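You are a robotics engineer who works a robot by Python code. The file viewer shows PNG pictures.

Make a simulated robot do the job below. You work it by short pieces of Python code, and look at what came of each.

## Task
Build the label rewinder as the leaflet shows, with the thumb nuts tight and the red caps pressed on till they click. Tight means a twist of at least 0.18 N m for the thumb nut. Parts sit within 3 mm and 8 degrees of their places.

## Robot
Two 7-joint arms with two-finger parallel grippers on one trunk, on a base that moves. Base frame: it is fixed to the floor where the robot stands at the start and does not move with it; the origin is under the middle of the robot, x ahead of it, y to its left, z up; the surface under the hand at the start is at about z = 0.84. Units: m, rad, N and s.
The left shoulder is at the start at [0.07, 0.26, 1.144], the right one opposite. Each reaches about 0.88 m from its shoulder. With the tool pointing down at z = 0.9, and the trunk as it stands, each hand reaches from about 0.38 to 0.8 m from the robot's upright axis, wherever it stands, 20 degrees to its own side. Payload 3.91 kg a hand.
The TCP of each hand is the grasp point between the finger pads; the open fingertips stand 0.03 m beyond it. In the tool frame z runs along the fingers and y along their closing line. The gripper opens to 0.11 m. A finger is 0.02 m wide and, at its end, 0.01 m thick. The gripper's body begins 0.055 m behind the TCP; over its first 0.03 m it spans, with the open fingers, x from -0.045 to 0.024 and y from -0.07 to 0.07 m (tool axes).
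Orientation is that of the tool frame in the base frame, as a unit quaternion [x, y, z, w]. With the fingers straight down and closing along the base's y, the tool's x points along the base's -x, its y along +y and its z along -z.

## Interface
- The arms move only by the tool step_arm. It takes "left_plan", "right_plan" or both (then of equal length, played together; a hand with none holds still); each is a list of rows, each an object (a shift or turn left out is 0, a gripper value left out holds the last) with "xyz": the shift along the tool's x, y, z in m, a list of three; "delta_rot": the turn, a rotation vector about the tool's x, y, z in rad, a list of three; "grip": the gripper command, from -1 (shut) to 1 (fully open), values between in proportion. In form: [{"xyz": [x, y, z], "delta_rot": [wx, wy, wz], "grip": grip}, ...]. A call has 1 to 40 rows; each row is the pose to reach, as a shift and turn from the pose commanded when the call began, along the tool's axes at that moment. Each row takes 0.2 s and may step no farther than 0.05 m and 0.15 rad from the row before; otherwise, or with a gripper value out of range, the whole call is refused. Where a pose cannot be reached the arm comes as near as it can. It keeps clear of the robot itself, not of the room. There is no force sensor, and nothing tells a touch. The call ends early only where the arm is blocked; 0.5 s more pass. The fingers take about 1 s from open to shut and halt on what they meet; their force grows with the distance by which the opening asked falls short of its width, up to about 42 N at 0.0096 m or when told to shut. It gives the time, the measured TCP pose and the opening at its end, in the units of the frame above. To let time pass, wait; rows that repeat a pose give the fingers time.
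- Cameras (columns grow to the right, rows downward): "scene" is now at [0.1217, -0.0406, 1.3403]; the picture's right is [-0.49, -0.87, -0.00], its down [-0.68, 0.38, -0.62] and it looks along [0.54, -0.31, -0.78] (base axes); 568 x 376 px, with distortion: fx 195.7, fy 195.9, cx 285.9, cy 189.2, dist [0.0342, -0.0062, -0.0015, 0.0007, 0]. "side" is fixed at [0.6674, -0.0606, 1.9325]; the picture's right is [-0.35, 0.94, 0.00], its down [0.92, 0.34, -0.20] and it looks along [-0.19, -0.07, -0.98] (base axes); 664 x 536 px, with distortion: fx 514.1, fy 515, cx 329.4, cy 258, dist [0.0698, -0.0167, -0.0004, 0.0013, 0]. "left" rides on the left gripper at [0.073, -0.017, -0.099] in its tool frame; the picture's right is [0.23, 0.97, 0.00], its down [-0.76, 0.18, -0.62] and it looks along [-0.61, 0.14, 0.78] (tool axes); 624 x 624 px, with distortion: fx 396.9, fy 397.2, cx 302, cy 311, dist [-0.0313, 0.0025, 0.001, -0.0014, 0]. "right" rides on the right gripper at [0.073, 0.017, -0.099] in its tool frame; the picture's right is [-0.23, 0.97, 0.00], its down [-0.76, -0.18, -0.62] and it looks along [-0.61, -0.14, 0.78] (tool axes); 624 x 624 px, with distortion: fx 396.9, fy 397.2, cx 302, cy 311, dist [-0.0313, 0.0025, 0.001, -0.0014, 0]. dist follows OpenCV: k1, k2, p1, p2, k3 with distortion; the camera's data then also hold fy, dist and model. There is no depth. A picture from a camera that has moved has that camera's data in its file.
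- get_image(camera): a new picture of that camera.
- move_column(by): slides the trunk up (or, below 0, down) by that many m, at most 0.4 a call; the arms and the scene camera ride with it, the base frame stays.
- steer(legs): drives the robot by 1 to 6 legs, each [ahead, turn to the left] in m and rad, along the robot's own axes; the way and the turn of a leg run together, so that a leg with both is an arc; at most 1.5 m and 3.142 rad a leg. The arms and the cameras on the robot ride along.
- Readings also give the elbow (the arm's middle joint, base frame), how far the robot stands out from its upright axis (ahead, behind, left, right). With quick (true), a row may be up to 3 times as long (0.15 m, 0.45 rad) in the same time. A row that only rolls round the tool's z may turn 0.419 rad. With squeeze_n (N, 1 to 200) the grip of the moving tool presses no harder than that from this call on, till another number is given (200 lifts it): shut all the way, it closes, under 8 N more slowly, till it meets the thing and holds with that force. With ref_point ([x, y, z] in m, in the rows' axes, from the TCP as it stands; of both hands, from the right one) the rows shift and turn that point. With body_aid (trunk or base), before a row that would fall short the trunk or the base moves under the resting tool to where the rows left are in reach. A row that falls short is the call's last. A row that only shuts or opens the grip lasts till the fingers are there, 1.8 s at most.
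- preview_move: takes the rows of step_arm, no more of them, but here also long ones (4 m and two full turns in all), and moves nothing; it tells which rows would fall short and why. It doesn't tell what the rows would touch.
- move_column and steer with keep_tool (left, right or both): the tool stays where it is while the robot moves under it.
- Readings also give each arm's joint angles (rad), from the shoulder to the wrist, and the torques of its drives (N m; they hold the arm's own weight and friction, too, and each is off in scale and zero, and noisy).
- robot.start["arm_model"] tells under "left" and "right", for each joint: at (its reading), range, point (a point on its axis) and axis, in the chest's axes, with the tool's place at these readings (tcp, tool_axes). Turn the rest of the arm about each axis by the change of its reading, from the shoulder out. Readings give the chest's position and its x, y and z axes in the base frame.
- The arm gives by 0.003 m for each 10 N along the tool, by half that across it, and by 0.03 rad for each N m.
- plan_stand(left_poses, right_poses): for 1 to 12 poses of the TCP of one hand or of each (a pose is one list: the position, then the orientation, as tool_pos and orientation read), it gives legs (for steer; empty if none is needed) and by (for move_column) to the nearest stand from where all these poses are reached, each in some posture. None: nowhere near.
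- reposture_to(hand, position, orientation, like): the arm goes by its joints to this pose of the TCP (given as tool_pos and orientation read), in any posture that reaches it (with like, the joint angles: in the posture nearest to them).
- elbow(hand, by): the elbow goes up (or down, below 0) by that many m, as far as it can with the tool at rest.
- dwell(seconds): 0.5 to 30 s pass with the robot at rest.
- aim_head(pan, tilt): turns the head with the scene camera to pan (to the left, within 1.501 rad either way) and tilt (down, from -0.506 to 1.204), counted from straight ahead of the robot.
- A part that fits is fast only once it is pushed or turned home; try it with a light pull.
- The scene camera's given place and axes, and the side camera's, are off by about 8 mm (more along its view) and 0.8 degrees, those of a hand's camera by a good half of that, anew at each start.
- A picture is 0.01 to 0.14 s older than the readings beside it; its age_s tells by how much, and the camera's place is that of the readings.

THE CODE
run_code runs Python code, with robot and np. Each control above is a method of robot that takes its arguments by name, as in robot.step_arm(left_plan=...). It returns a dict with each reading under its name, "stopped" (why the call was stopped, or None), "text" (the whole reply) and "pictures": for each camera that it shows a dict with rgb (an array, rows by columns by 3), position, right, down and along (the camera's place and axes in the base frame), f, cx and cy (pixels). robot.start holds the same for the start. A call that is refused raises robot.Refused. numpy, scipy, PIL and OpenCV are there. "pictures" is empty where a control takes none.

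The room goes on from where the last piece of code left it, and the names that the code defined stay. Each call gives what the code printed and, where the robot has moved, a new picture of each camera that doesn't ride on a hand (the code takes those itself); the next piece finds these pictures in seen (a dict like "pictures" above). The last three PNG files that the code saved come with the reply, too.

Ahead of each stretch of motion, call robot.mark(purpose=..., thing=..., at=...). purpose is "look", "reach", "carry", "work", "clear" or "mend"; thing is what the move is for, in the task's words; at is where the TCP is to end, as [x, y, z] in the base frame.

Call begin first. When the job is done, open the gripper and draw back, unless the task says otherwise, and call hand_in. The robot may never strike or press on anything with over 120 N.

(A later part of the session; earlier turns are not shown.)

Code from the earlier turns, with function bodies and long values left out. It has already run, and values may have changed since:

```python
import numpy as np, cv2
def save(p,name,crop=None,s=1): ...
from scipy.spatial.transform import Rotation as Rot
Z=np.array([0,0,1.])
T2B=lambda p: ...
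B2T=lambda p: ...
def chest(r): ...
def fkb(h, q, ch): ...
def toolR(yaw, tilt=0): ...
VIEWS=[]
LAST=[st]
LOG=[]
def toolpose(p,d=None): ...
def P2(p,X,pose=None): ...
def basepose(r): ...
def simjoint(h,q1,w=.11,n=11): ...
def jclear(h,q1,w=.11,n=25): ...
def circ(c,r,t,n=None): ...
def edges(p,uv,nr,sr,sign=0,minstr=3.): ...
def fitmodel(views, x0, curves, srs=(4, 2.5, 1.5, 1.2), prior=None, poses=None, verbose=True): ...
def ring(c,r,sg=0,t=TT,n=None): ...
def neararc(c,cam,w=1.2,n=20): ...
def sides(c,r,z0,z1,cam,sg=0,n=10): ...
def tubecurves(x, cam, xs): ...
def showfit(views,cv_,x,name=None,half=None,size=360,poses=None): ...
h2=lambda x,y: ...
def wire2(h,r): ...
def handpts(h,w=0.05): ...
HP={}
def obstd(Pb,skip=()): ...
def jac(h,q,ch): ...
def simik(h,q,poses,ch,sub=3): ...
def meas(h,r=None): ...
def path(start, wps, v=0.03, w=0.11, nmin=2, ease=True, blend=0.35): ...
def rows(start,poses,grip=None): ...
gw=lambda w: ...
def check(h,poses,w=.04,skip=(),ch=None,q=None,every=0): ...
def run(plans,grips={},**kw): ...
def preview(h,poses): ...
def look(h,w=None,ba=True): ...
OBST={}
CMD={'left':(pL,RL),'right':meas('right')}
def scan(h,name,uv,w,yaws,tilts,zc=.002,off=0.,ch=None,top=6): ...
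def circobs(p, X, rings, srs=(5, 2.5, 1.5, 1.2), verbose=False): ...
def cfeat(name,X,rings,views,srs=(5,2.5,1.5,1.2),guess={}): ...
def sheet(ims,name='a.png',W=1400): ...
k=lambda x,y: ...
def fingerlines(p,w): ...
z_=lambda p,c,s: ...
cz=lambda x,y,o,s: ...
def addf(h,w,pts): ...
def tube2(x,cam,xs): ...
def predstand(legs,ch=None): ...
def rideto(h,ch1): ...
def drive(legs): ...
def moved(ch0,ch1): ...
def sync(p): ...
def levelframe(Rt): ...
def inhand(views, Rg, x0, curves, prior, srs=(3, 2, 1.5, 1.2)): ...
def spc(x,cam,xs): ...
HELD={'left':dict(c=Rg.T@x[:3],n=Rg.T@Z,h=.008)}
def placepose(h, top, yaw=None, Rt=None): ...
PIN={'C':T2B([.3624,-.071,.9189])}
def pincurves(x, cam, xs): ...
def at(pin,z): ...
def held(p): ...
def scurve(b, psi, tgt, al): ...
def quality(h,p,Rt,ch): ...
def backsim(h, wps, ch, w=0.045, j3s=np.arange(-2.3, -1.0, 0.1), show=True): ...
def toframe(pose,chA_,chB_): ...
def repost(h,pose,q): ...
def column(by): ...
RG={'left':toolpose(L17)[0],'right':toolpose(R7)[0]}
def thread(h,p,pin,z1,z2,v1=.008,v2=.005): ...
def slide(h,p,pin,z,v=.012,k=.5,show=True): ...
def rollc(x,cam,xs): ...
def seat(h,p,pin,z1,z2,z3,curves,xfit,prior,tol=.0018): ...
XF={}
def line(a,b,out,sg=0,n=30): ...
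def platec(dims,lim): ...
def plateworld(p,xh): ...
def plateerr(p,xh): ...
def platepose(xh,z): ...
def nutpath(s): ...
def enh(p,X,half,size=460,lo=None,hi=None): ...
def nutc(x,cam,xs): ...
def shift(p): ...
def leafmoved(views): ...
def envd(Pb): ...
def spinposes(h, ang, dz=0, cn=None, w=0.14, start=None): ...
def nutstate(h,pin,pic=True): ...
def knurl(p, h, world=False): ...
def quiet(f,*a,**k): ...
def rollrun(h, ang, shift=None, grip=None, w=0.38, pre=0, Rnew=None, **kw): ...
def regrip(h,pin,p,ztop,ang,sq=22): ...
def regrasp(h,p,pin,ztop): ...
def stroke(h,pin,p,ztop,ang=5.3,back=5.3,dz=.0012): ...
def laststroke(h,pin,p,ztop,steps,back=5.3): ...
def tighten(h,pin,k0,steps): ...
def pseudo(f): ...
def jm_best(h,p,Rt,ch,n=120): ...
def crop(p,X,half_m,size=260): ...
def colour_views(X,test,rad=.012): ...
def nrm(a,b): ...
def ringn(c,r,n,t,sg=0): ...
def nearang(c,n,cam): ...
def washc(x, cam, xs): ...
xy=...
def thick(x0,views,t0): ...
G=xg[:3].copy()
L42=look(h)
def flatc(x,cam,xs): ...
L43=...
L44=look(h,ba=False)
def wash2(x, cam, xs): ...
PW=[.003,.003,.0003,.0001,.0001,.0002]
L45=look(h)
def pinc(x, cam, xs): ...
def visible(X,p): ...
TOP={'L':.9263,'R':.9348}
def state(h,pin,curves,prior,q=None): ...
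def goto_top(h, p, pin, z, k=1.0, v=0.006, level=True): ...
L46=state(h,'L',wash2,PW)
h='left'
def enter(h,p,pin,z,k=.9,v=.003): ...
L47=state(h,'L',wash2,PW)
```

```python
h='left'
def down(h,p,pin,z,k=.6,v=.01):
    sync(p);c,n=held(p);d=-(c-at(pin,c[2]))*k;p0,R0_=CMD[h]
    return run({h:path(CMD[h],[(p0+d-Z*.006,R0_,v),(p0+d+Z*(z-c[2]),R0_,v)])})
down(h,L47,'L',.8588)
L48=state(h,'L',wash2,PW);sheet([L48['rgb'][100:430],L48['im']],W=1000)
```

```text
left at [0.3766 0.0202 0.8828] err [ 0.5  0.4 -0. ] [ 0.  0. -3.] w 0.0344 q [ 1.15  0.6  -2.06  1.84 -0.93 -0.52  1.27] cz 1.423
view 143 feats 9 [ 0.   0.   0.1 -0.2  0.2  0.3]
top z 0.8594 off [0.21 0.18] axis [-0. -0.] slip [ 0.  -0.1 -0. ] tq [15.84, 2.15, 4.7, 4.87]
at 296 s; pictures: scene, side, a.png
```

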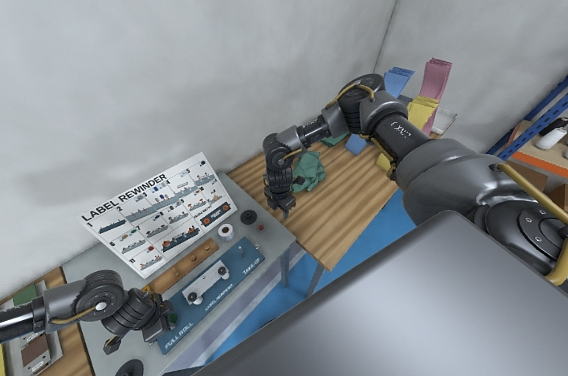

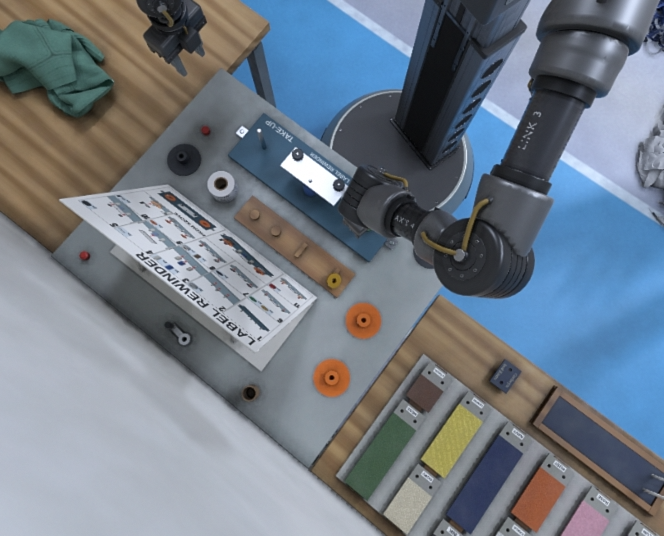

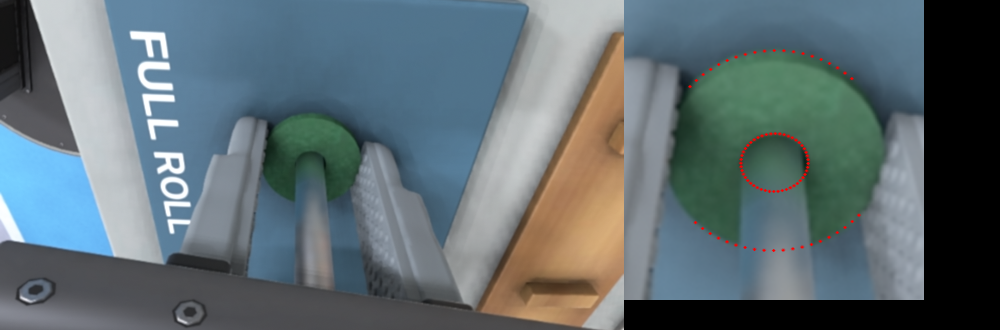

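```python
h='left'
vy3=[VIEWS[i] for i in(2,6,7,12,16,58,69,135,140)]
def washt(x,cam,xs):
    n=nrm(x[3]*100,x[4]*100);ns=nrm(xs[3]*100,xs[4]*100);a=nearang(xs[:3],ns,cam);t=np.linspace(-1.35,1.35,24)
    return [ringn(x[:3],x[5],n,a+np.pi+t),ringn(x[:3]-n*x[7],x[5],n,a+t),ringn(x[:3],x[6],n,np.linspace(0,6.28,24,endpoint=False))]
xy2=fitmodel(vy3,np.r_[xy[:7],.0048],washt,srs=(1.5,1.2,1.2),prior=[.003]*3+[.002]*2+[.0003,.0003,.001]);print(B2T(xy2[:3]),xy2[3:5]*100,xy2[5:])
Y=xy2[:3].copy();ny=nrm(xy2[3]*100,xy2[4]*100)
def alignto(Rt,n):
    a=-Rt[:,2];ax=np.cross(a,n);return Rot.from_rotvec(ax/np.linalg.norm(ax)*np.arctan2(np.linalg.norm(ax),a@n)).as_matrix()@Rt
Ry_=alignto(toolR(-90),ny);print(B2T(Ry_.T))
gy=Y+ny*(.03-.004)
p0,R0_=CMD[h]
wps=[(p0+Z*.075,R0_,.03),(T2B([.43,.05,.975]),alignto(toolR(-96),nrm(0,.25))),(gy+ny*.06+T2B([-.012,0,0]),Ry_),(gy+ny*.028,Ry_,.02)]
ps=path(CMD[h],wps,v=.04);Q=check(h,ps,.046,skip=('yel','pinL'),every=2)
check(h,path(ps[-1],[(gy,Ry_,.012)]),.044,q=Q[-1],skip=('yel',));
Pw=np.array([p+HP[h,.046]@Rt.T for p,Rt in ps]);print('pinL',obstd(Pw,[])['pinL'])
```

```text
n 593 / 648 rms 0.23 sd [0.03 0.03 0.06 0.05 0.06 0.03 0.02 0.11]
[0.5202 0.0406 0.8572] [0.005  0.5995] [0.0159 0.0053 0.004 ]
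[[-0.0012  0.8577 -0.5142]
 [ 1.     -0.0012 -0.0043]
 [-0.0043 -0.5142 -0.8577]]
left 12 rows; ikerr 0.1 jm 0.41(j5) hand [281.  36.  96.] arm [283. 152. 212. 315.  51. 173.] {'nutC': 43, 'or2': 50} low 0.8637 q [ 1.1   0.9  -1.9   1.43 -0.46  0.19  0.79]
    [0.376 0.02  0.894] [ 1.17  0.6  -2.05  1.88 -0.96 -0.52  1.3 ] [422. 160. 161.] [368. 241. 249.]
    [0.378 0.021 0.942] [ 1.27  0.64 -2.03  2.01 -1.05 -0.49  1.41] [421. 173. 182.] [361. 265. 274.]
    [0.408 0.038 0.968] [ 1.3   0.82 -1.98  2.03 -0.93 -0.4   1.23] [391. 159. 175.] [363. 259. 271.]
    [0.455 0.061 0.961] [ 1.25  0.97 -1.93  1.86 -0.7  -0.18  0.96] [345. 118. 147.] [332. 216. 251.]
    [0.501 0.079 0.933] [ 1.15  0.98 -1.9   1.59 -0.52  0.11  0.81] [300.  69. 121.] [302. 182. 237.]
    [0.519 0.071 0.908] [ 1.1   0.91 -1.9   1.45 -0.46  0.19  0.79] [283.  41. 100.] [285. 157. 216.]
    [0.52  0.068 0.904] [ 1.1   0.9  -1.9   1.43 -0.46  0.19  0.79] [281.  36.  96.] [283. 152. 212.]
left 5 rows; ikerr 0.1 jm 0.67(j3) hand [281.  22.  79.] arm [283. 134. 193. 386.  27. 191.] {'or2': 49, 'or2h': 63} low 0.8485 q [ 1.05  0.84 -1.9   1.36 -0.42  0.2   0.79]
pinL 0.008309418291835867
at 296 s; pictures: none, as the robot has not moved
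```

```python
h='left';gy=Y+ny*(.03-.0037)
wps=[(p0+Z*.088,R0_,.03),(T2B([.43,.05,.982]),alignto(toolR(-96),nrm(0,.25))),(gy+ny*.06+T2B([-.012,0,0]),Ry_),(gy+ny*.026,Ry_,.02)]
ps=path(CMD[h],wps,v=.04)
Pw=np.array([p+HP[h,.046]@Rt.T for p,Rt in ps]);print('pinL',[round(obstd(w[None],[])['pinL']*1000) for w in Pw[:6]])
robot.mark(purpose='clear',thing='green washer',at=(p0+Z*.088).tolist())
run({h:[CMD[h]]},{h:gw(.046)})
L49=look(h);x=fitmodel([L49],np.r_[at('L',.8548),.018,.004],lambda x,cam,xs:[ring(x[:3],x[3],0,neararc(xs,cam,.9)+np.pi),ring(x[:3]-Z*x[4],x[3],0,neararc(xs,cam,.9))],prior=[.0003,.0003,.005,.0001,.0002]);print('green top',B2T(x[:3]))
robot.mark(purpose='reach',thing='yellow washer',at=gy.tolist())
r=run({h:ps},{h:gw(.046)});L50=look(h)
x=fitmodel([L50],xy2,washt,srs=(4,2,1.2),prior=[.003,.003,.003,.0001,.0001,.00005,.00005,.0001]);print(B2T(x[:3]-Y)*1000,x[3:5]*100);Rt,t=toolpose(L50);print('in tool',((x[:3]-t)@Rt*1000).round(1),((Y-t)@Rt*1000).round(1))
sheet([L49['rgb'][100:430],L50['rgb'][100:430],showfit([L50],washt,x,size=300)],W=1250);xy3=x
```

```text
pinL [17, 17, 17, 16, 21, 29]
left at [0.3763 0.0202 0.8827] err [ 0.3  0.4 -0.1] [ 0.  0. -3.] w 0.0463 q [ 1.15  0.6  -2.06  1.84 -0.93 -0.52  1.27] cz 1.423
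view 144 feats 2 [ 0.   0.  -0.  -0.3  0.2  0. ]
   n 32 / 40 rms 0.09 sd [0.07 0.24 0.42 0.07 0.18]
green top [0.3765 0.0198 0.8547]
left at [0.5209 0.0682 0.9019] err [ 0.5  0.7 -0.1] [ 3. -3.  3.] w 0.0463 q [ 1.1   0.9  -1.9   1.43 -0.46  0.2   0.78] cz 1.4209
view 145 feats 1 [ 0.  0. -0. -0.  0. -0.]
   n 68 / 72 rms 0.13 sd [0.09 0.49 0.33 0.08 0.08 0.05 0.03 0.09]
[ 0.089  -1.2024 -0.9843] [0.003  0.6014]
in tool [-1.1 -0.3 54. ] [-0.6 -0.4 52.5]
at 299 s; pictures: scene, side, a.png
```

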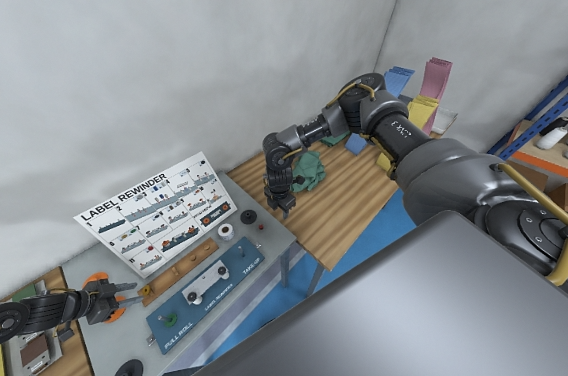

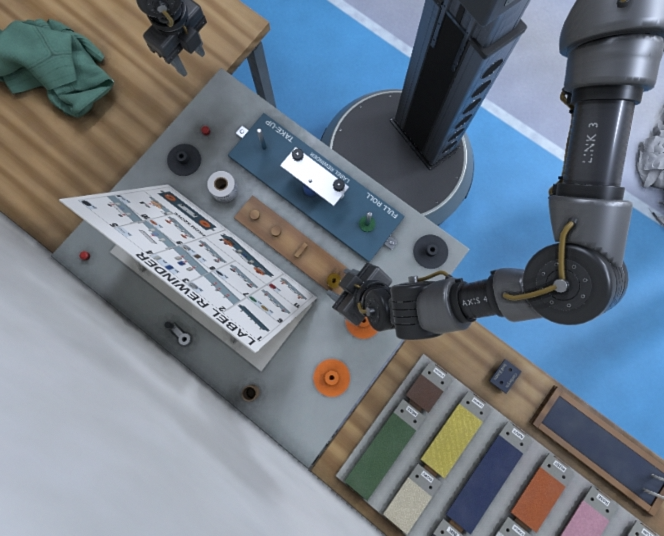

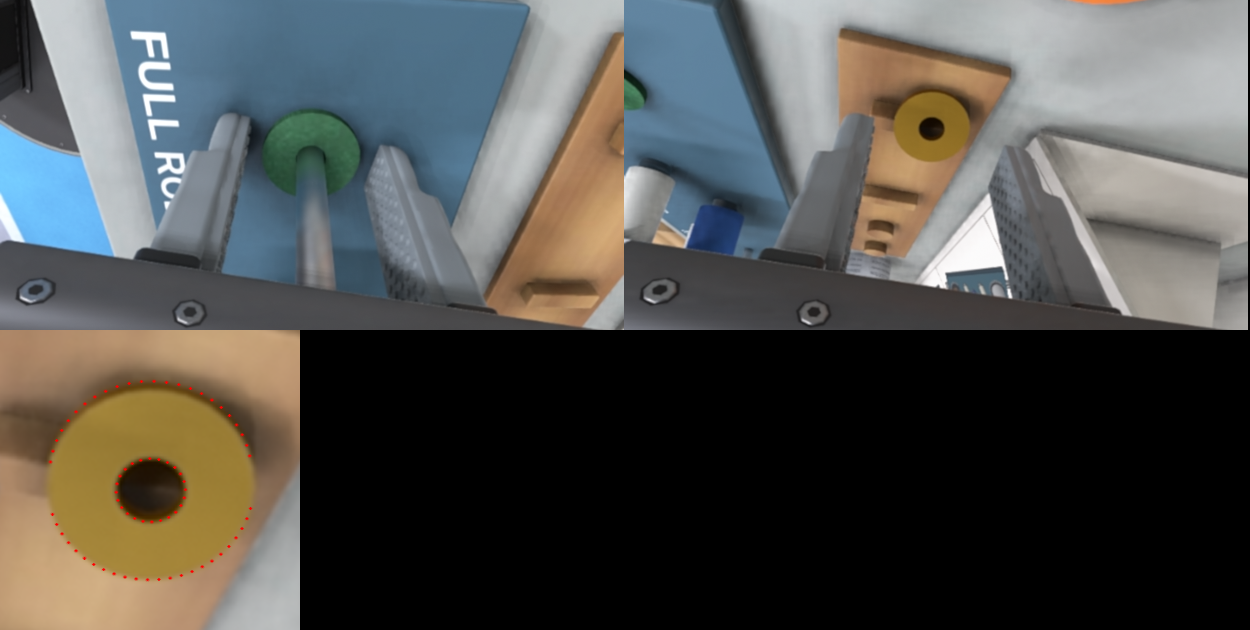

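```python
h='left';sync(L50);Ym=Y*.6+xy3[:3]*.4
gy=Ym+ny*(.03-.0037)
r=run({h:path(CMD[h],[(gy,Ry_,.009)])});L51=look(h)
x=fitmodel([L51],xy2,washt,srs=(4,2,1.2),prior=[.003,.003,.003,.0001,.0001,.00005,.00005,.0001]);print(B2T(x[:3]-Y)*1000,x[3:5]*100);Rt,t=toolpose(L51);print('in tool',((x[:3]-t)@Rt*1000).round(1),((Y-t)@Rt*1000).round(1),r['left_joint torques'])
sheet([z_(L51,(190,170,440,350),3),showfit([L51],washt,x,size=300)],W=1250)
```

```text
left at [0.5209 0.0531 0.8816] err [ 0.6 -0.5  2.2] [ 0. -2.  4.] w 0.0463 q [ 1.06  0.83 -1.91  1.36 -0.42  0.2   0.78] cz 1.4231
view 146 feats 0 [0. 0. 0. 0. 0. 0.]
   n 65 / 72 rms 0.27 sd [0.09 0.5  0.3  0.08 0.09 0.05 0.03 0.09]
[ 0.5937 -0.7537 -1.8139] [0.0046 0.577 ]
in tool [ 1.5  0.5 29.1] [ 1.2 -0.1 27.2] [14.84, 6.56, 5.05, 2.67, 0.74, 0.17, 0.06]
at 301 s; pictures: scene, side, a.png
```

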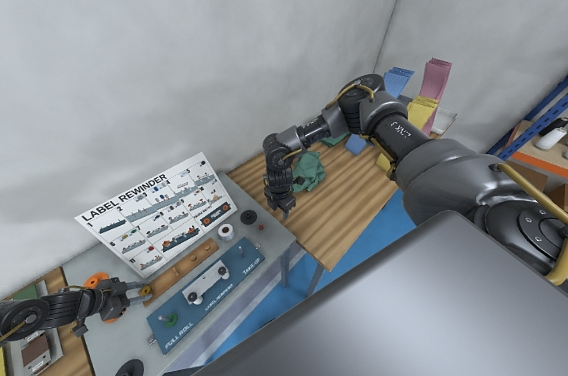

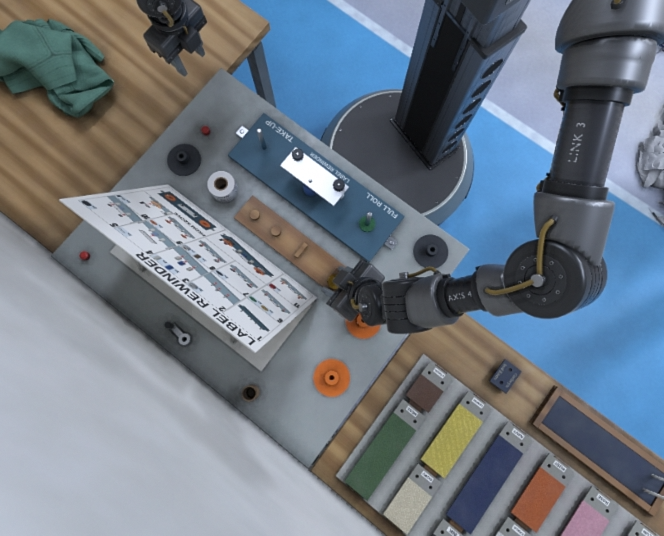

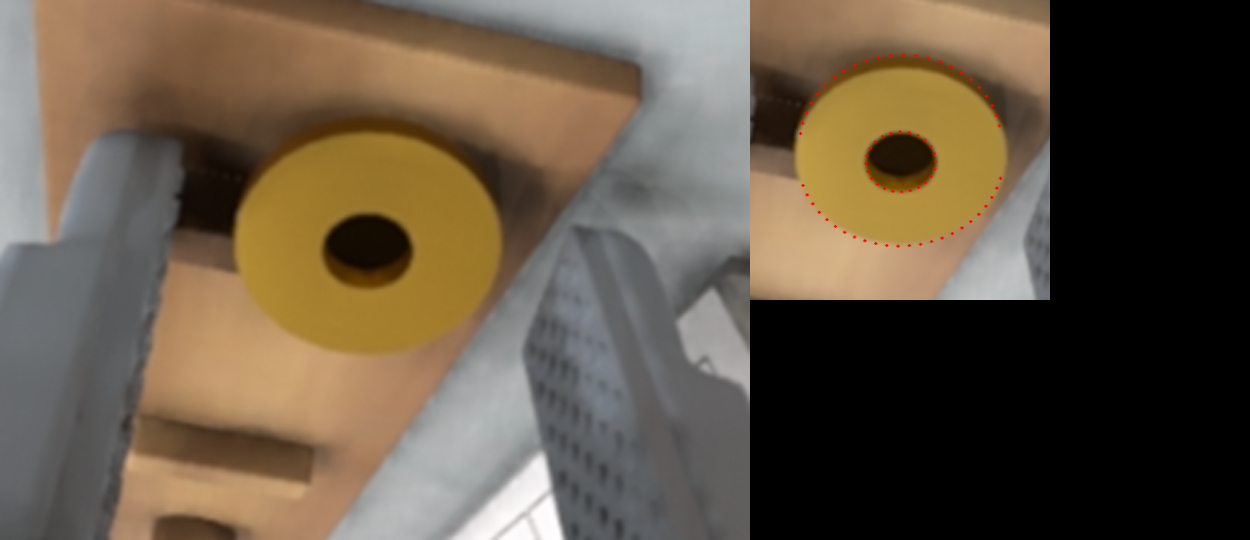

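```python
h='left';p0,R0_=CMD[h];e=(p0+R0_@np.array([.001,0,.0019]),R0_)
r=run({h:[e]});L52=look(h);Rt,t=toolpose(L52)
x=fitmodel([L52],xy2,washt,srs=(4,2,1.2),prior=[.003,.003,.003,.0001,.0001,.00005,.00005,.0001]);print('in tool',((x[:3]-t)@Rt*1000).round(1),((Y-t)@Rt*1000).round(1),r['left_joint torques'])
if ((Y-t)@Rt)[2]<.0266:
    r=run({h:[CMD[h]]},{h:-1},squeeze_n=18);L53=look(h,ba=False)
    sheet([z_(L52,(210,170,410,350),3),z_(L53,(210,170,410,350),3)],W=1250)
```

```text
left at [0.5204 0.0531 0.8811] err [ 0.1 -0.5  3.9] [-0. -2.  3.] w 0.0463 q [ 1.05  0.83 -1.9   1.35 -0.42  0.2   0.78] cz 1.4232
view 147 feats 0 [0. 0. 0. 0. 0. 0.]
   n 69 / 72 rms 0.27 sd [0.08 0.48 0.29 0.08 0.09 0.05 0.03 0.09]
in tool [ 1.5  0.6 28.7] [ 1.2  0.2 26.7] [14.26, 4.48, 5.05, 2.65, 0.79, 0.08, 0.08]
at 301 s; pictures: scene, side
```

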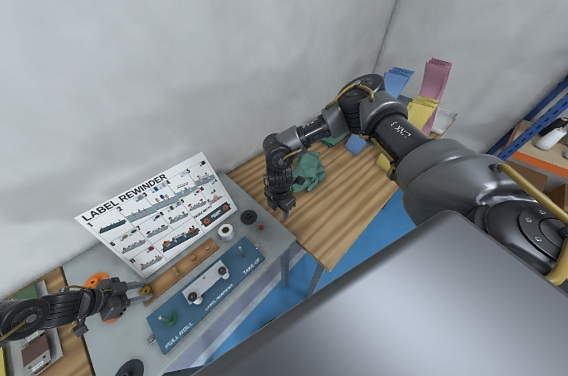

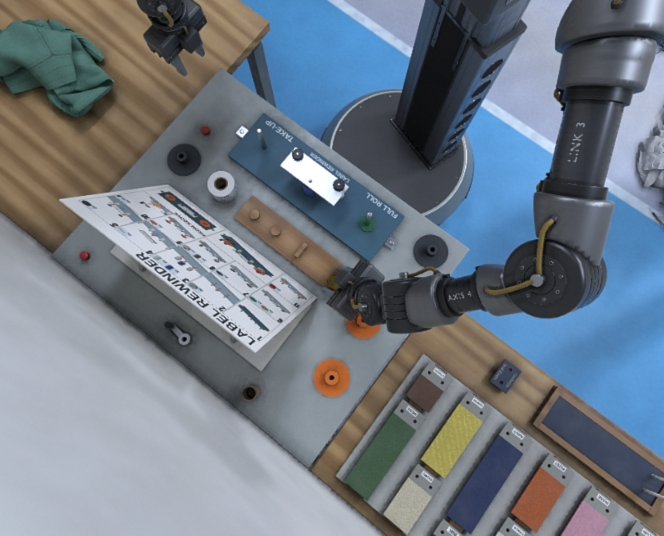

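```python
def washtop(x,cam,xs):
    n=nrm(x[3]*100,x[4]*100);t=np.linspace(0,6.28,60,endpoint=False)
    return [ringn(x[:3],x[5],n,t),ringn(x[:3],x[6],n,t[::2])]
xm=fitmodel([VIEWS[i] for i in(2,6,58,69,135,140,145,146)],xy2[:7],washtop,srs=(1.5,1.2,1.2),prior=[.003]*3+[.002]*2+[.0003,.0003]);print('multi',B2T(xm[:3]),xm[3:5]*100,xm[5:])
for p in (L45,L46,L50,L51,L52):
    x=quiet(fitmodel,[p],xm,washtop,srs=(3,1.5,1.2),prior=[.005]*3+[.00002]*2+[.00001,.0001]);Rt,t=toolpose(p);print(p['id'],(B2T(x[:3]-xm[:3])*1000).round(1),((x[:3]-t)@Rt*1000).round(1))
for p in (L42,L43):
    x=quiet(fitmodel,[p],np.r_[G,0,0,.01792,.0054],washtop,srs=(3,1.5,1.2),prior=[.005]*3+[.00002]*2+[.00001,.0001]);Rt,t=toolpose(p);print('green',p['id'],(B2T(x[:3]-G)*1000).round(1),((x[:3]-t)@Rt*1000).round(1))
im=z_(L52,(200,170,420,350),5).copy();Rt,t=toolpose(L52)
for s in(-1,1):
    P=t+np.array([[x_,s*.02315,z_t] for x_,z_t in [(-.01,.01),(-.01,.03),(.01,.03),(.01,.01)]])@Rt.T;uv=(P2(L52,P)-[200,170]+.5)*5-.5
    cv2.polylines(im,[uv.round().astype(np.int32)],False,(255,0,0),1)
save(im,'a.png')
```

```text
n 643 / 720 rms 0.23 sd [0.01 0.02 0.03 0.04 0.04 0.01 0.02]
multi [0.5202 0.0406 0.857 ] [-0.0045  0.5973] [0.016  0.0053]
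140 [ 0.  -0.   0.2] [ 43.4 138.2 106.3]
141 [0.1 0.4 0.1] [ 46.6 137.8  99.3]
145 [ 0.  -0.6 -0.5] [-0.8 -0.4 53.4]
146 [ 0.5  0.1 -0.9] [ 1.9  0.4 28.1]
147 [ 0.3 -0.2 -1.2] [ 1.8  0.5 28. ]
green 137 [ 0.1 -0.4 -0.4] [-0.2 -4.9 59.1]
green 138 [-0.4  0.1  0.4] [-0.1 -0.4 23.7]
at 301 s; pictures: a.png
```

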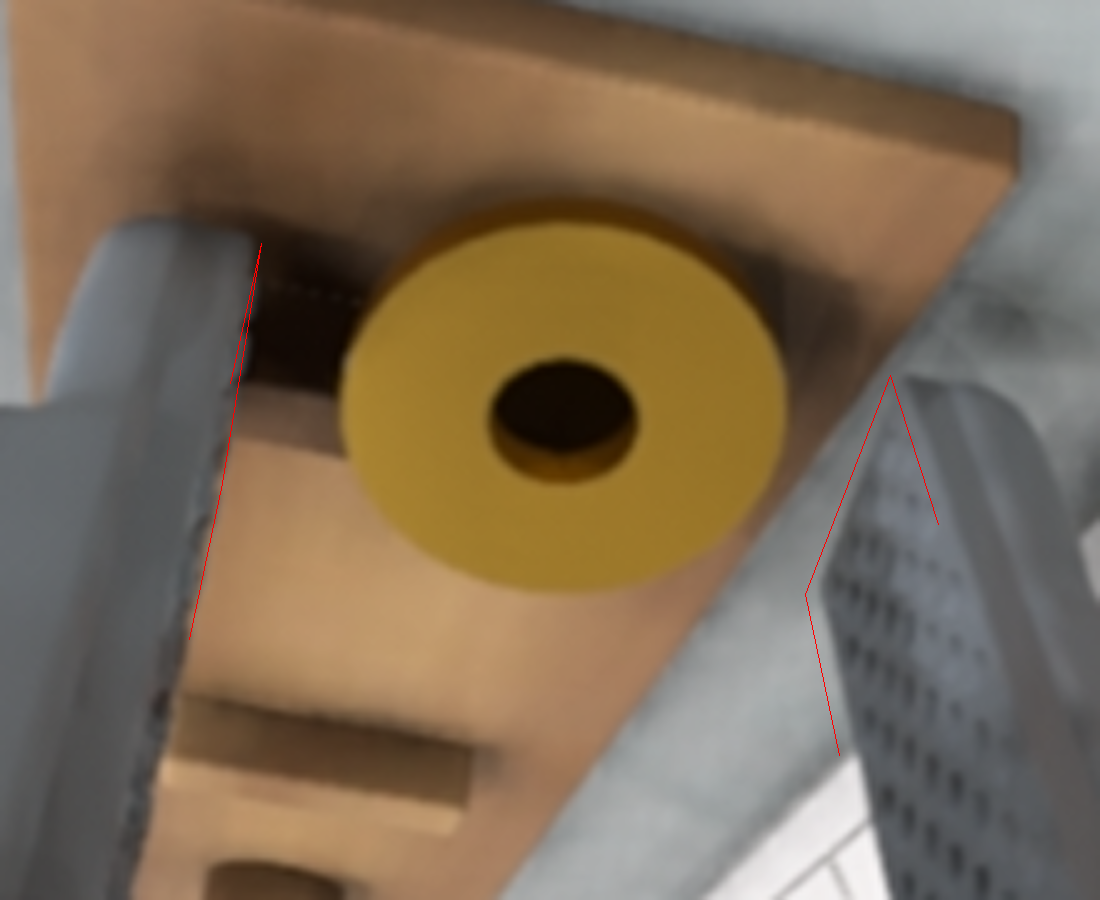

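```python
h='left';q=np.array(LAST[0]['left_joint angles']);ch=chest(LAST[0])
pseudo(jac)
F0=fkb(h,q[None],ch);print(F0.keys())
def tip(q):
    F=fkb(h,q[None],ch);return F['tcp'][0] if 'tcp' in F else None
for w,r_ in LOG[-5:]:print(r_['left_joint torques'],B2T(r_['left_tool_pos']),r_['chest position'])
```

```text
jac (h, q, ch)
fkb + NULL h np vstack + NULL|self q, q 1e-06 np eye + NULL|self 7 () * + () ch () =F, F 'Rt' [] 1 None F 'Rt' [] 0 [] T @ =dR
F 'P' [] 0 [] F 'Rt' [] 0 [] np vstack + NULL|self F 'P' [] 1 None F 'P' [] 0 [] - T np array + NULL|self dR None None 2 1 [] dR None None 0 2 [] dR None None 1 0 [] () () 1e-06 /

dict_keys(['S', 'R3', 'E', 'R4', 'W5', 'R5', 'W6', 'R6', 'Rt', 'P'])
[15.84, 2.15, 4.7, 4.87, 0.06, -0.12, 0.15] [0.3766 0.0202 0.8828] [-0.0762, -0.0985, 1.423]
[16.1, 2.63, 5.13, 4.61, 0.01, -0.03, 0.1] [0.3763 0.0202 0.8827] [-0.0763, -0.0985, 1.423]
[16.41, 6.91, 6.06, 2.96, 0.86, 0.32, 0.11] [0.5209 0.0682 0.9019] [-0.0759, -0.1002, 1.4209]
[14.84, 6.56, 5.05, 2.67, 0.74, 0.17, 0.06] [0.5209 0.0531 0.8816] [-0.0767, -0.0991, 1.4231]
[14.26, 4.48, 5.05, 2.65, 0.79, 0.08, 0.08] [0.5204 0.0531 0.8811] [-0.0772, -0.0987, 1.4232]
at 301 s; pictures: none, as the robot has not moved
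```

```python
P_,Rt_,J=jac(h,q,ch)
print('tau for 5N along n',(-J[:3].T@(ny*5)).round(2),' 5N up',(-J[:3].T@(Z*5)).round(2))
d=np.array(LOG[-1][1]['left_joint torques'])-np.array(LOG[-3][1]['left_joint torques']);print(d.round(2),'F',B2T(np.linalg.lstsq(-J[:3].T[:4],d[:4],rcond=None)[0]))
```

```text
tau for 5N along n [-1.45 -1.74 -0.49  0.44  0.   -0.    0.  ]  5N up [-2.12 -0.15 -1.4  -0.47 -0.48 -0.35  0.  ]
[-2.15 -2.43 -1.01 -0.31 -0.07 -0.24 -0.03] F [-2.0493  3.781   9.1615]
at 301 s; pictures: none, as the robot has not moved
```

```python
h='left';p0,R0_=CMD[h];e=(p0+ny*.0026,R0_)
r=run({h:[e,e]},{h:[gw(.046),-1]},squeeze_n=18);L53=look(h,ba=False);print(r['left_joint torques'])
x=quiet(fitmodel,[L53],xm,washtop,srs=(4,2,1.2),prior=[.005]*3+[.001]*2+[.00001,.0001]);Rt,t=toolpose(L53);print((B2T(x[:3]-xm[:3])*1000).round(1),((x[:3]-t)@Rt*1000).round(1),nrm(x[3]*100,x[4]*100)@Rt)
sheet([z_(L52,(210,170,410,350),3),z_(L53,(210,170,410,350),3),showfit([L53],washtop,x,size=300)],W=1250)
```

```text
left at [0.5202 0.0539 0.8792] err [-0.2 -0.9 -0.2] [-0. -3. -8.] w 0.0296 q [ 1.05  0.84 -1.9   1.36 -0.42  0.2   0.79] cz 1.4231
[17.07, 5.88, 5.64, 2.51, 0.69, 0.39, 0.12]
[ 0.2 -0.5 -4. ] [ 1.1  0.6 29.3] [-0.0047  0.0057 -1.    ]
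at 303 s; pictures: scene, side, a.png
```

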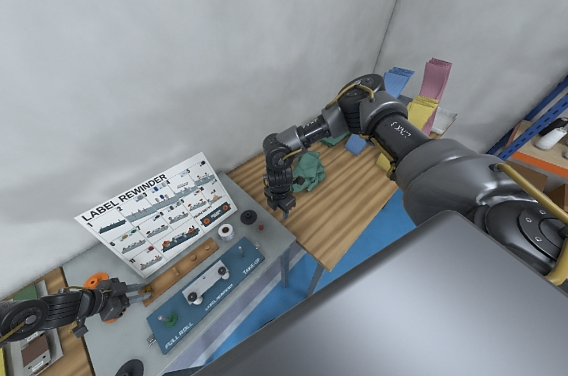

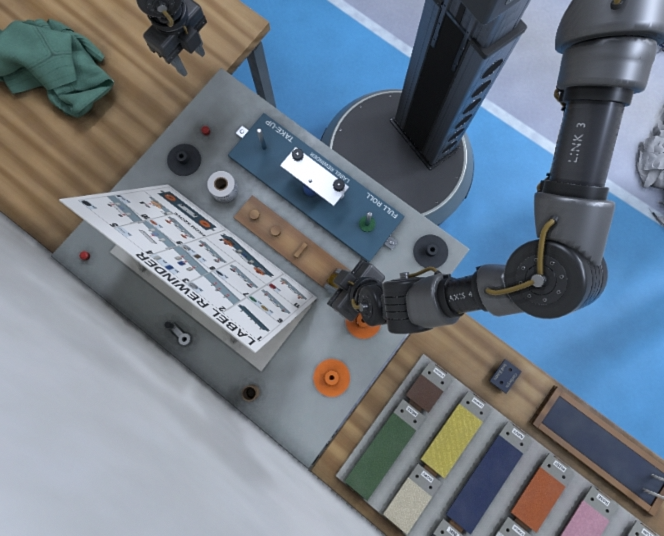

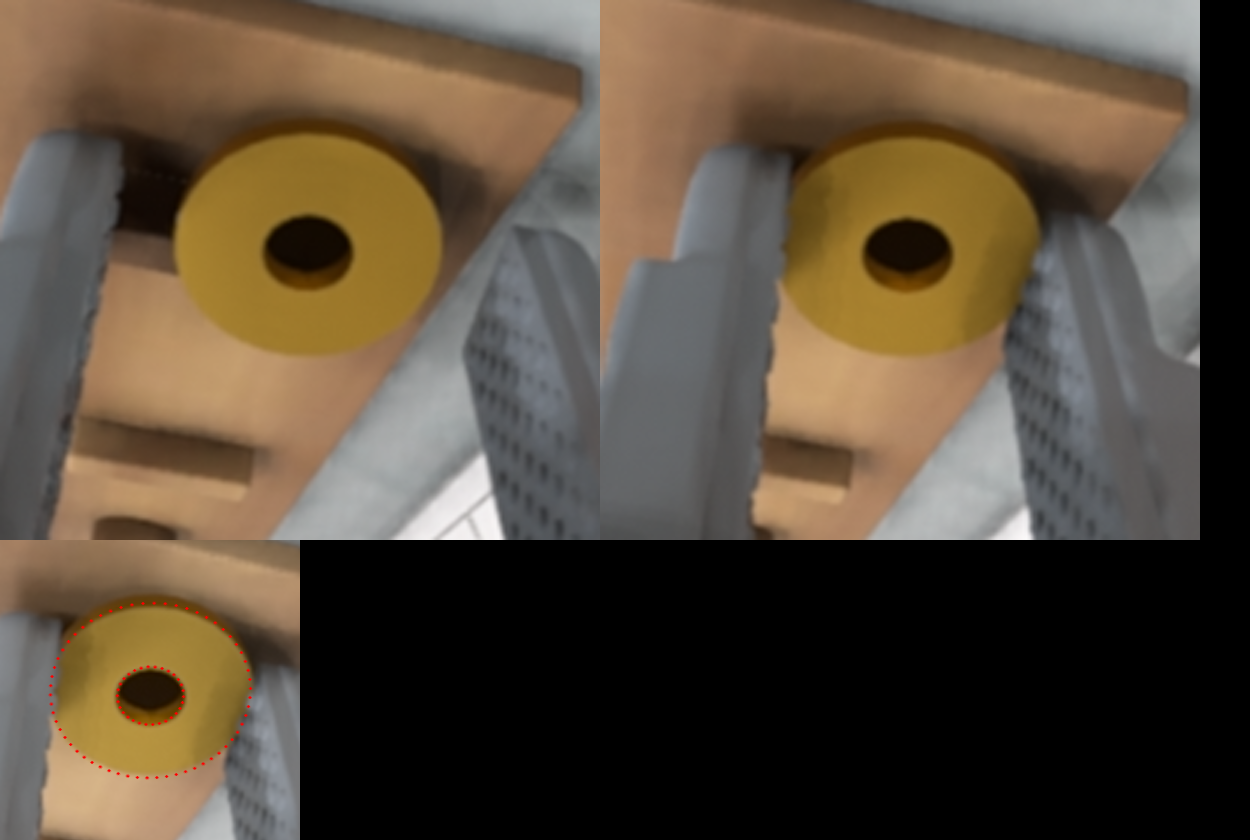

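```python
h='left'
def washh(x,cam,xs):
    # tool-aligned level frame: centre(3), tilt(2), R, r, thickness ; arcs away from the fingers
    n=nrm(x[3]*100,x[4]*100);a=nearang(xs[:3],nrm(xs[3]*100,xs[4]*100),cam);t=np.linspace(-.9,.9,24)
    return [ringn(x[:3],x[5],n,a+np.pi+t),ringn(x[:3],x[5],n,a+t),ringn(x[:3],x[6],n,np.linspace(0,6.28,30,endpoint=False))]
RG[h]=toolR(-90);PY=[.003,.003,.003,.0003,.0003,.00002,.0001]
x0=np.r_[RG[h]@np.array([.0017,.0005,.028]),0,0,.01598,.0053]
x,im=inhand([L53],RG[h],x0,washh,PY,srs=(1.5,1.2,1.2));XF[h]=x;HELD[h]=dict(c=RG[h].T@x[:3],n=np.array([0,0,-1.]));print(HELD[h],x[3:5]*100,x[5:])
OBST.pop('yel',None)
for yw in (-100,-120):
    e=placepose(h,at('R',TOP['R']+.004+.007),Rt=toolR(yw));p0,R0_=CMD[h]
    wps=[(p0+ny*.02+Z*.01,R0_,.012),(T2B([.49,.02,.975]),alignto(toolR(-92),nrm(0,.35))),(T2B([.44,-.12,1.0]),toolR((yw-90)/2)),(e[0]+T2B([.008,.025,.02]),e[1]),(*e,.02)]
    ps=path(CMD[h],wps,v=.04,w=.1);Q=check(h,ps,.032,skip=('pinR',),every=3)
    check(h,path(ps[-1],[(*placepose(h,at('R',.856),Rt=toolR(yw)),.012)]),.046,skip=('pinR',),q=Q[-1])
print('right hand',B2T(meas('right')[0]));save(im,'a.png')
```

```text
n 78 / 78 rms 0.13 sd [0.03 0.31 0.55 0.05 0.08 0.02 0.03]
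{'c': array([0.0025, 0.0002, 0.0263]), 'n': array([ 0.,  0., -1.])} [ 0.0106 -0.1037] [0.016  0.0054]
left 16 rows; ikerr 0.0 jm 0.24(j5) hand [281.  29.  84.] arm [283. 137. 196. 288.  31. 117.] {'nutA': 43, 'pinA': 47} low 0.8527 q [ 1.34 -0.13 -1.93  1.37 -1.2  -0.16  1.61]
    [0.52  0.056 0.884] [ 1.06  0.85 -1.9   1.37 -0.43  0.2   0.79] [281.  29.  84.] [283. 137. 196.]
    [0.511 0.052 0.927] [ 1.16  0.9  -1.91  1.55 -0.54  0.07  0.85] [289.  56.  95.] [291. 155. 206.]
    [ 0.473 -0.028  0.984] [ 1.35  0.69 -1.91  1.81 -0.91 -0.22  1.26] [327. 117. 119.] [312. 209. 211.]
    [ 0.434 -0.134  0.998] [ 1.41  0.27 -1.92  1.71 -1.19 -0.21  1.61] [366. 159. 176.] [335. 253. 258.]
    [ 0.39  -0.235  0.991] [ 1.38 -0.02 -1.91  1.52 -1.23 -0.18  1.65] [408. 194. 203.] [369. 286. 299.]
    [ 0.376 -0.273  0.972] [ 1.34 -0.13 -1.93  1.37 -1.2  -0.16  1.61] [422. 196. 199.] [388. 289. 294.]
left 10 rows; ikerr 0.0 jm 0.21(j2) hand [422. 159. 148.] arm [389. 249. 252. 301.  67. 100.] {'nutA': 50, 'pinA': 52} low 0.8523 q [ 1.18 -0.19 -2.05  1.1  -1.05 -0.17  1.44]
left 16 rows; ikerr 0.0 jm 0.26(j2) hand [281.  29.  84.] arm [283. 137. 196. 291.  31. 117.] {'nutA': 44, 'pinA': 47} low 0.8528 q [ 1.36 -0.14 -1.97  1.38 -1.17 -0.14  1.29]
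    [0.52  0.057 0.884] [ 1.06  0.85 -1.9   1.37 -0.43  0.2   0.79] [281.  29.  84.] [283. 137. 196.]
    [0.511 0.051 0.928] [ 1.17  0.9  -1.91  1.56 -0.55  0.07  0.86] [290.  57.  96.] [291. 156. 206.]
    [ 0.473 -0.029  0.984] [ 1.36  0.68 -1.92  1.81 -0.91 -0.21  1.2 ] [326. 117. 119.] [312. 209. 211.]
    [ 0.435 -0.13   0.998] [ 1.42  0.28 -1.94  1.72 -1.17 -0.2   1.42] [362. 157. 175.] [335. 252. 256.]
    [ 0.39  -0.234  0.991] [ 1.4  -0.02 -1.95  1.53 -1.19 -0.16  1.34] [407. 194. 204.] [368. 286. 300.]
    [ 0.376 -0.272  0.972] [ 1.36 -0.14 -1.97  1.38 -1.17 -0.14  1.29] [421. 197. 198.] [388. 289. 294.]
left 10 rows; ikerr 0.0 jm 0.21(j2) hand [421. 161. 148.] arm [389. 248. 252. 303.  67. 101.] {'nutA': 40, 'pinA': 48} low 0.8523 q [ 1.19 -0.19 -2.09  1.11 -1.02 -0.15  1.12]
right hand [ 0.3582 -0.4581  1.0056]
at 303 s; pictures: a.png
```

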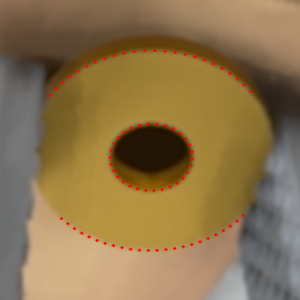

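```python
ims=[]
for p in (VIEWS[69],VIEWS[135],L45,L50,L51,L52,L53):
    x=xm.copy()
    for i in range(2):x=quiet(fitmodel,[p],np.r_[x[:5],.01598,.0053],washh,srs=(2.5,1.5,1.2),prior=[.005]*3+[.002]*2+[.00001,.0001])
    Rt,t=toolpose(p);print(p['id'],(B2T(x[:3]-xm[:3])*1000).round(1),(x[3:5]*100).round(3),'tool',((x[:3]-t)@Rt*1000).round(1),(nrm(x[3]*100,x[4]*100)@Rt).round(3),x[6]);ims.append(showfit([p],washh,x,size=300))
for p in (L42,L43,L44):
    x=quiet(fitmodel,[p],np.r_[G,0,0,.01795,.0054],washh,srs=(1.5,1.2,1.2),prior=[.005]*3+[.002]*2+[.00001,.0001]);Rt,t=toolpose(p);print('green',p['id'],(B2T(x[:3]-G)*1000).round(1),(x[3:5]*100).round(3),((x[:3]-t)@Rt*1000).round(1))
sheet(ims,W=1200)
```

```text
69 [0. 0. 0.] [-0.001  0.596] tool [20.2 14.7 97.5] [ 0.512 -0.003 -0.859] 0.005351538738892942
135 [-0.1 -0.1 -1.5] [0.    0.598] tool [ 56.3  -6.9 205.6] [ 0.495 -0.147 -0.857] 0.0052807319228566855
140 [ 0.4 -0.2 -0.3] [-0.004  0.596] tool [ 43.4 138.6 106.8] [ 0.502 -0.086 -0.861] 0.0053578260067779744
145 [-0.  -0.3 -0.3] [-0.001  0.588] tool [-0.6 -0.4 53.1] [-0.008 -0.005 -1.   ] 0.005344737592268408
146 [0.2 2.2 0.1] [0.004 0.479] tool [ 3.2  0.1 26.1] [-0.094 -0.002 -0.996] 0.005375959548548346
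147 [-0.1  2.  -0. ] [0.004 0.48 ] tool [ 3.1  0.1 25.9] [-0.093 -0.003 -0.996] 0.005369949783272638
148 [-0.3  3.3 -1.5] [0.014 0.451] tool [ 3.1  0.  25.2] [-0.118  0.008 -0.993] 0.005360004032382045
green 137 [ 0.1 -0.5 -0.5] [ 0.    -0.002] [-0.3 -4.9 59.3]
green 138 [-0.4  0.3  0.6] [ 0.001 -0.011] [ 0.1 -0.4 23.4]
green 139 [ 0.6 -0.6  0.1] [-0.019 -0.006] [ 0.1  0.1 23.8]
at 303 s; pictures: a.png
```

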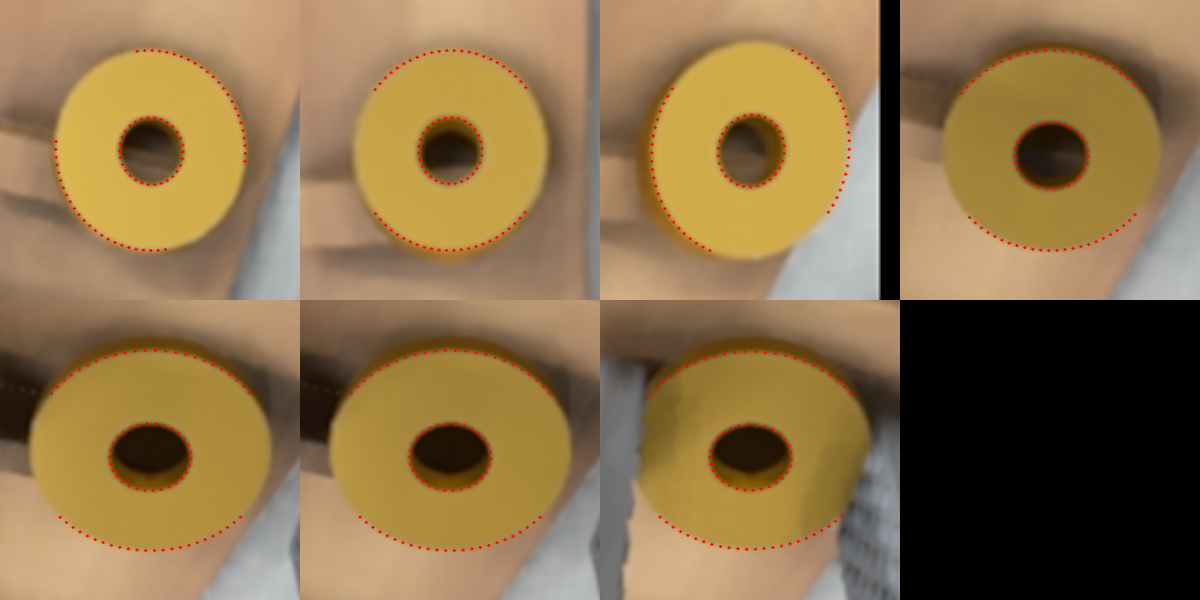

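```python
h='left'
def refit(h,p,curves,prior,srs=(2.5,1.5,1.2)):
    x=XF[h]
    for i in range(2):x,im=quiet(inhand,[p],RG[h],x,curves,prior,srs=srs)
    c=RG[h].T@x[:3];n=RG[h].T@nrm(x[3]*100,x[4]*100);print('in hand',(c*1000).round(1),n.round(3),'change',((c-HELD[h]['c'])*1000).round(1));XF[h]=x;HELD[h]=dict(c=c,n=n);return im
PY=[.004,.004,.004,.002,.002,.00001,.0001];XF[h][5]=.01598
im=refit(h,L53,washh,PY);yw=-105
e=placepose(h,at('R',TOP['R']+.004+.007),Rt=toolR(yw));p0,R0_=CMD[h]
wps=[(p0+ny*.012+Z*.016,R0_,.01),(T2B([.49,.02,.975]),alignto(toolR(-92),nrm(0,.38))),(T2B([.44,-.12,1.0]),alignto(toolR(-98),nrm(0,.15))),(e[0]+T2B([.008,.025,.02]),e[1]),(*e,.02)]
ps=path(CMD[h],wps,v=.04,w=.1);Q=check(h,ps,.032,skip=('pinR',))
robot.mark(purpose='carry',thing='yellow washer',at=placepose(h,at('R',.858),Rt=toolR(yw))[0].tolist())
r=run({h:ps});L54=look(h);im=refit(h,L54,washh,PY);c,n=held(L54);print(B2T(c-at('R',0))*1000,B2T(n))
sheet([L54['rgb'][:430],im],W=1000)
```

```text
in hand [ 2.9  0.1 25.7] [-0.112  0.012 -0.994] change [ 0.3 -0.1 -0.6]
left 16 rows; ikerr 0.1 jm 0.35(j5) hand [281.  29.  83.] arm [283. 137. 196. 283.  31. 123.] {'nutA': 42, 'pinA': 46} low 0.8522 q [ 1.32 -0.04 -1.91  1.47 -1.1  -0.22  1.51]
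left at [ 0.3771 -0.2717  0.9727] err [ 0.4 -1.7  1. ] [-1. -2.  0.] w 0.03 q [ 1.33 -0.04 -1.91  1.47 -1.1  -0.22  1.5 ] cz 1.4229
view 149 feats 10 [-0.  -0.1  0.   0.5  0.1  0.2]
in hand [ 1.9  0.4 27.5] [-0.095  0.011 -0.995] change [-0.9  0.3  1.8]
[  0.4599  -2.1515 945.3737] [0.0023 0.0188 0.9998]
at 306 s; pictures: scene, side, a.png
```

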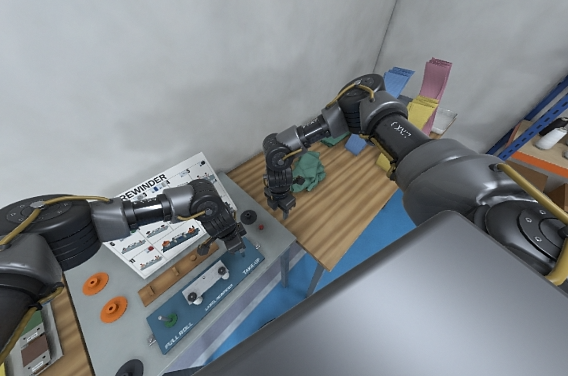

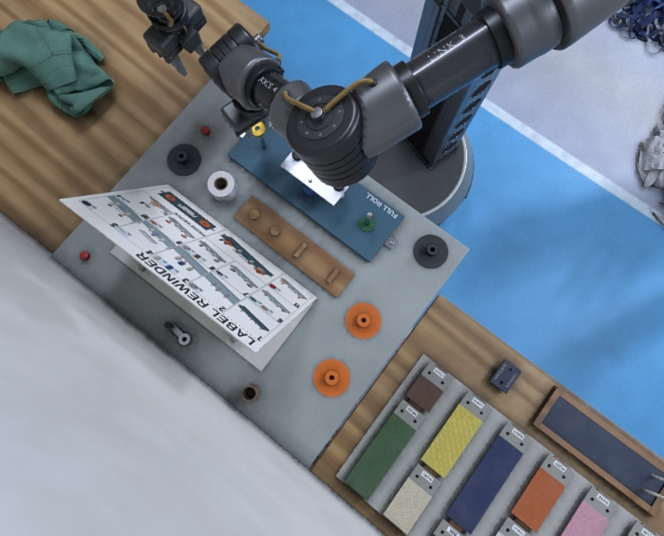

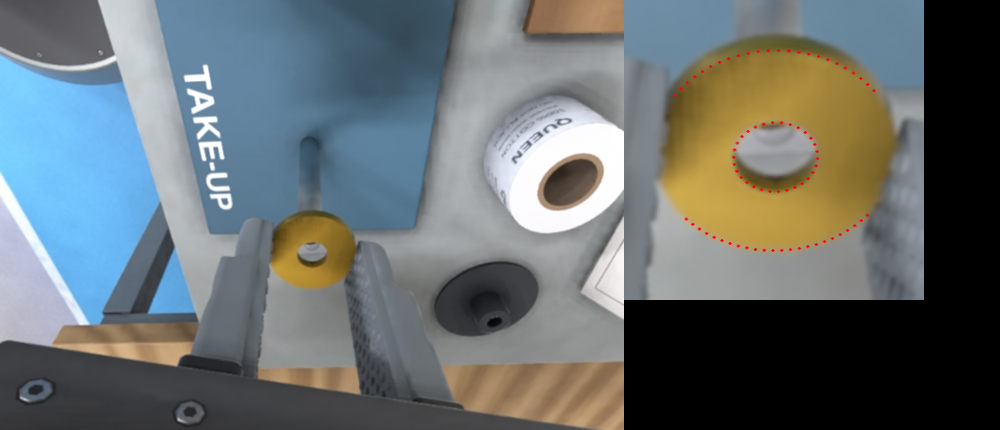

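```python
h='left';HELD[h]['c']=np.array([.0025,.00022,.0264]);n_=np.array([-.104,.011,-.9945]);HELD[h]['n']=n_/np.linalg.norm(n_)
XF[h][:3]=RG[h]@HELD[h]['c'];nn=B2T(RG[h]@HELD[h]['n']);XF[h][3:5]=nn[:2]/nn[2]/100;PY=[.003,.003,.0003,.0005,.0005,.00005,.0001]
goto_top(h,L54,'R',TOP['R']+.004+.0015,k=.75)
L55=state(h,'R',washh,PY);sheet([L55['rgb'][100:430],L55['im']],W=1000)
```

```text
left at [ 0.3768 -0.2698  0.9669] err [-0.1  0.3  0.1] [ 1.  1. -2.] w 0.03 q [ 1.32 -0.05 -1.92  1.45 -1.1  -0.22  1.5 ] cz 1.4228
view 150 feats 10 [ 0.1  0.   0.1 -0.1  0.6  0.3]
top z 0.9409 off [-0.3   0.01] axis [ 0. -3.] slip [-0.  -0.   0.2] tq [20.42, -1.49, 7.19, 3.09]
at 307 s; pictures: scene, side, a.png
```

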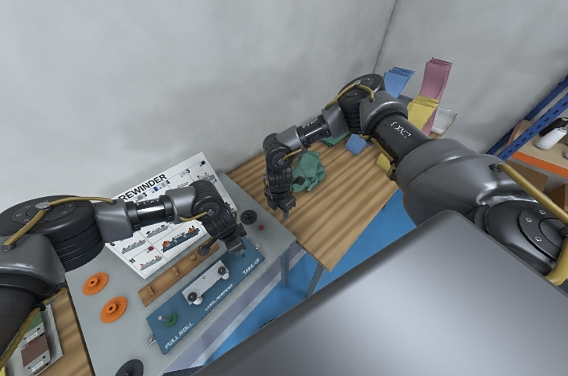

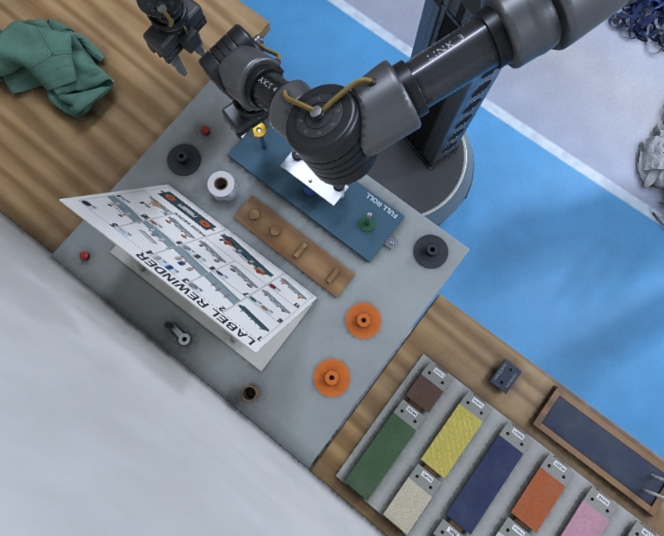

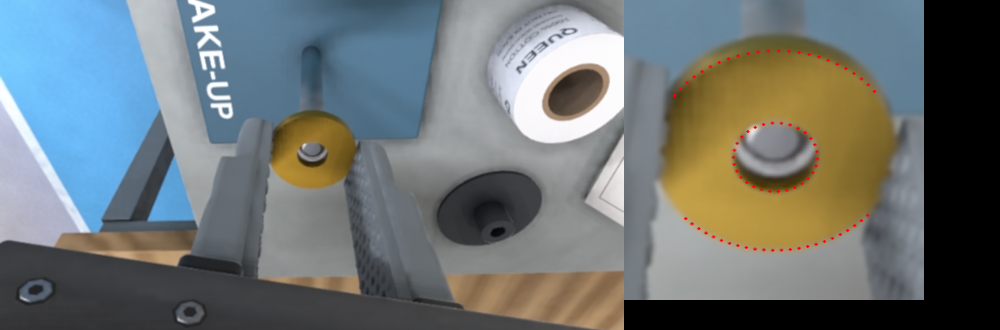

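```python
h='left'
enter(h,L55,'R',TOP['R']-.003,k=.6,v=.004)
L56=state(h,'R',washh,PY)
if L56['z']<TOP['R']-.0012 and np.linalg.norm(L56['slip'])<.001:
    down(h,L56,'R',.8588,v=.012);L57=state(h,'R',washh,PY);sheet([L56['im'],L57['im'],L57['rgb'][100:430]],W=1250)
else: sheet([L56['rgb'][100:430],L56['im']],W=1000)
```

```text
left at [ 0.3766 -0.2692  0.9597] err [-0.   0.6  1.4] [ 1. -2. -2.] w 0.03 q [ 1.3  -0.05 -1.93  1.43 -1.09 -0.22  1.48] cz 1.4228
view 151 feats 10 [-0.  -0.   0.1  0.2 -0.2 -0.1]
top z 0.9326 off [ 0.51 -0.02] axis [-1. -5.] slip [ 0.  -0.   0.1] tq [21.34, -2.07, 7.05, 2.35]
left at [ 0.3766 -0.2705  0.8836] err [-0.3 -0.6 -1.7] [ 0. -2. -2.] w 0.03 q [ 1.18 -0.1  -2.02  1.21 -0.95 -0.22  1.34] cz 1.4223
view 152 feats 10 [-0.   0.  -0.2 -0.2  0.4  0.1]
top z 0.8572 off [ 0.03 -0.47] axis [-0. -4.] slip [-0.  0.  0.] tq [20.58, -4.35, 6.18, 2.62]
at 310 s; pictures: scene, side, a.png
```

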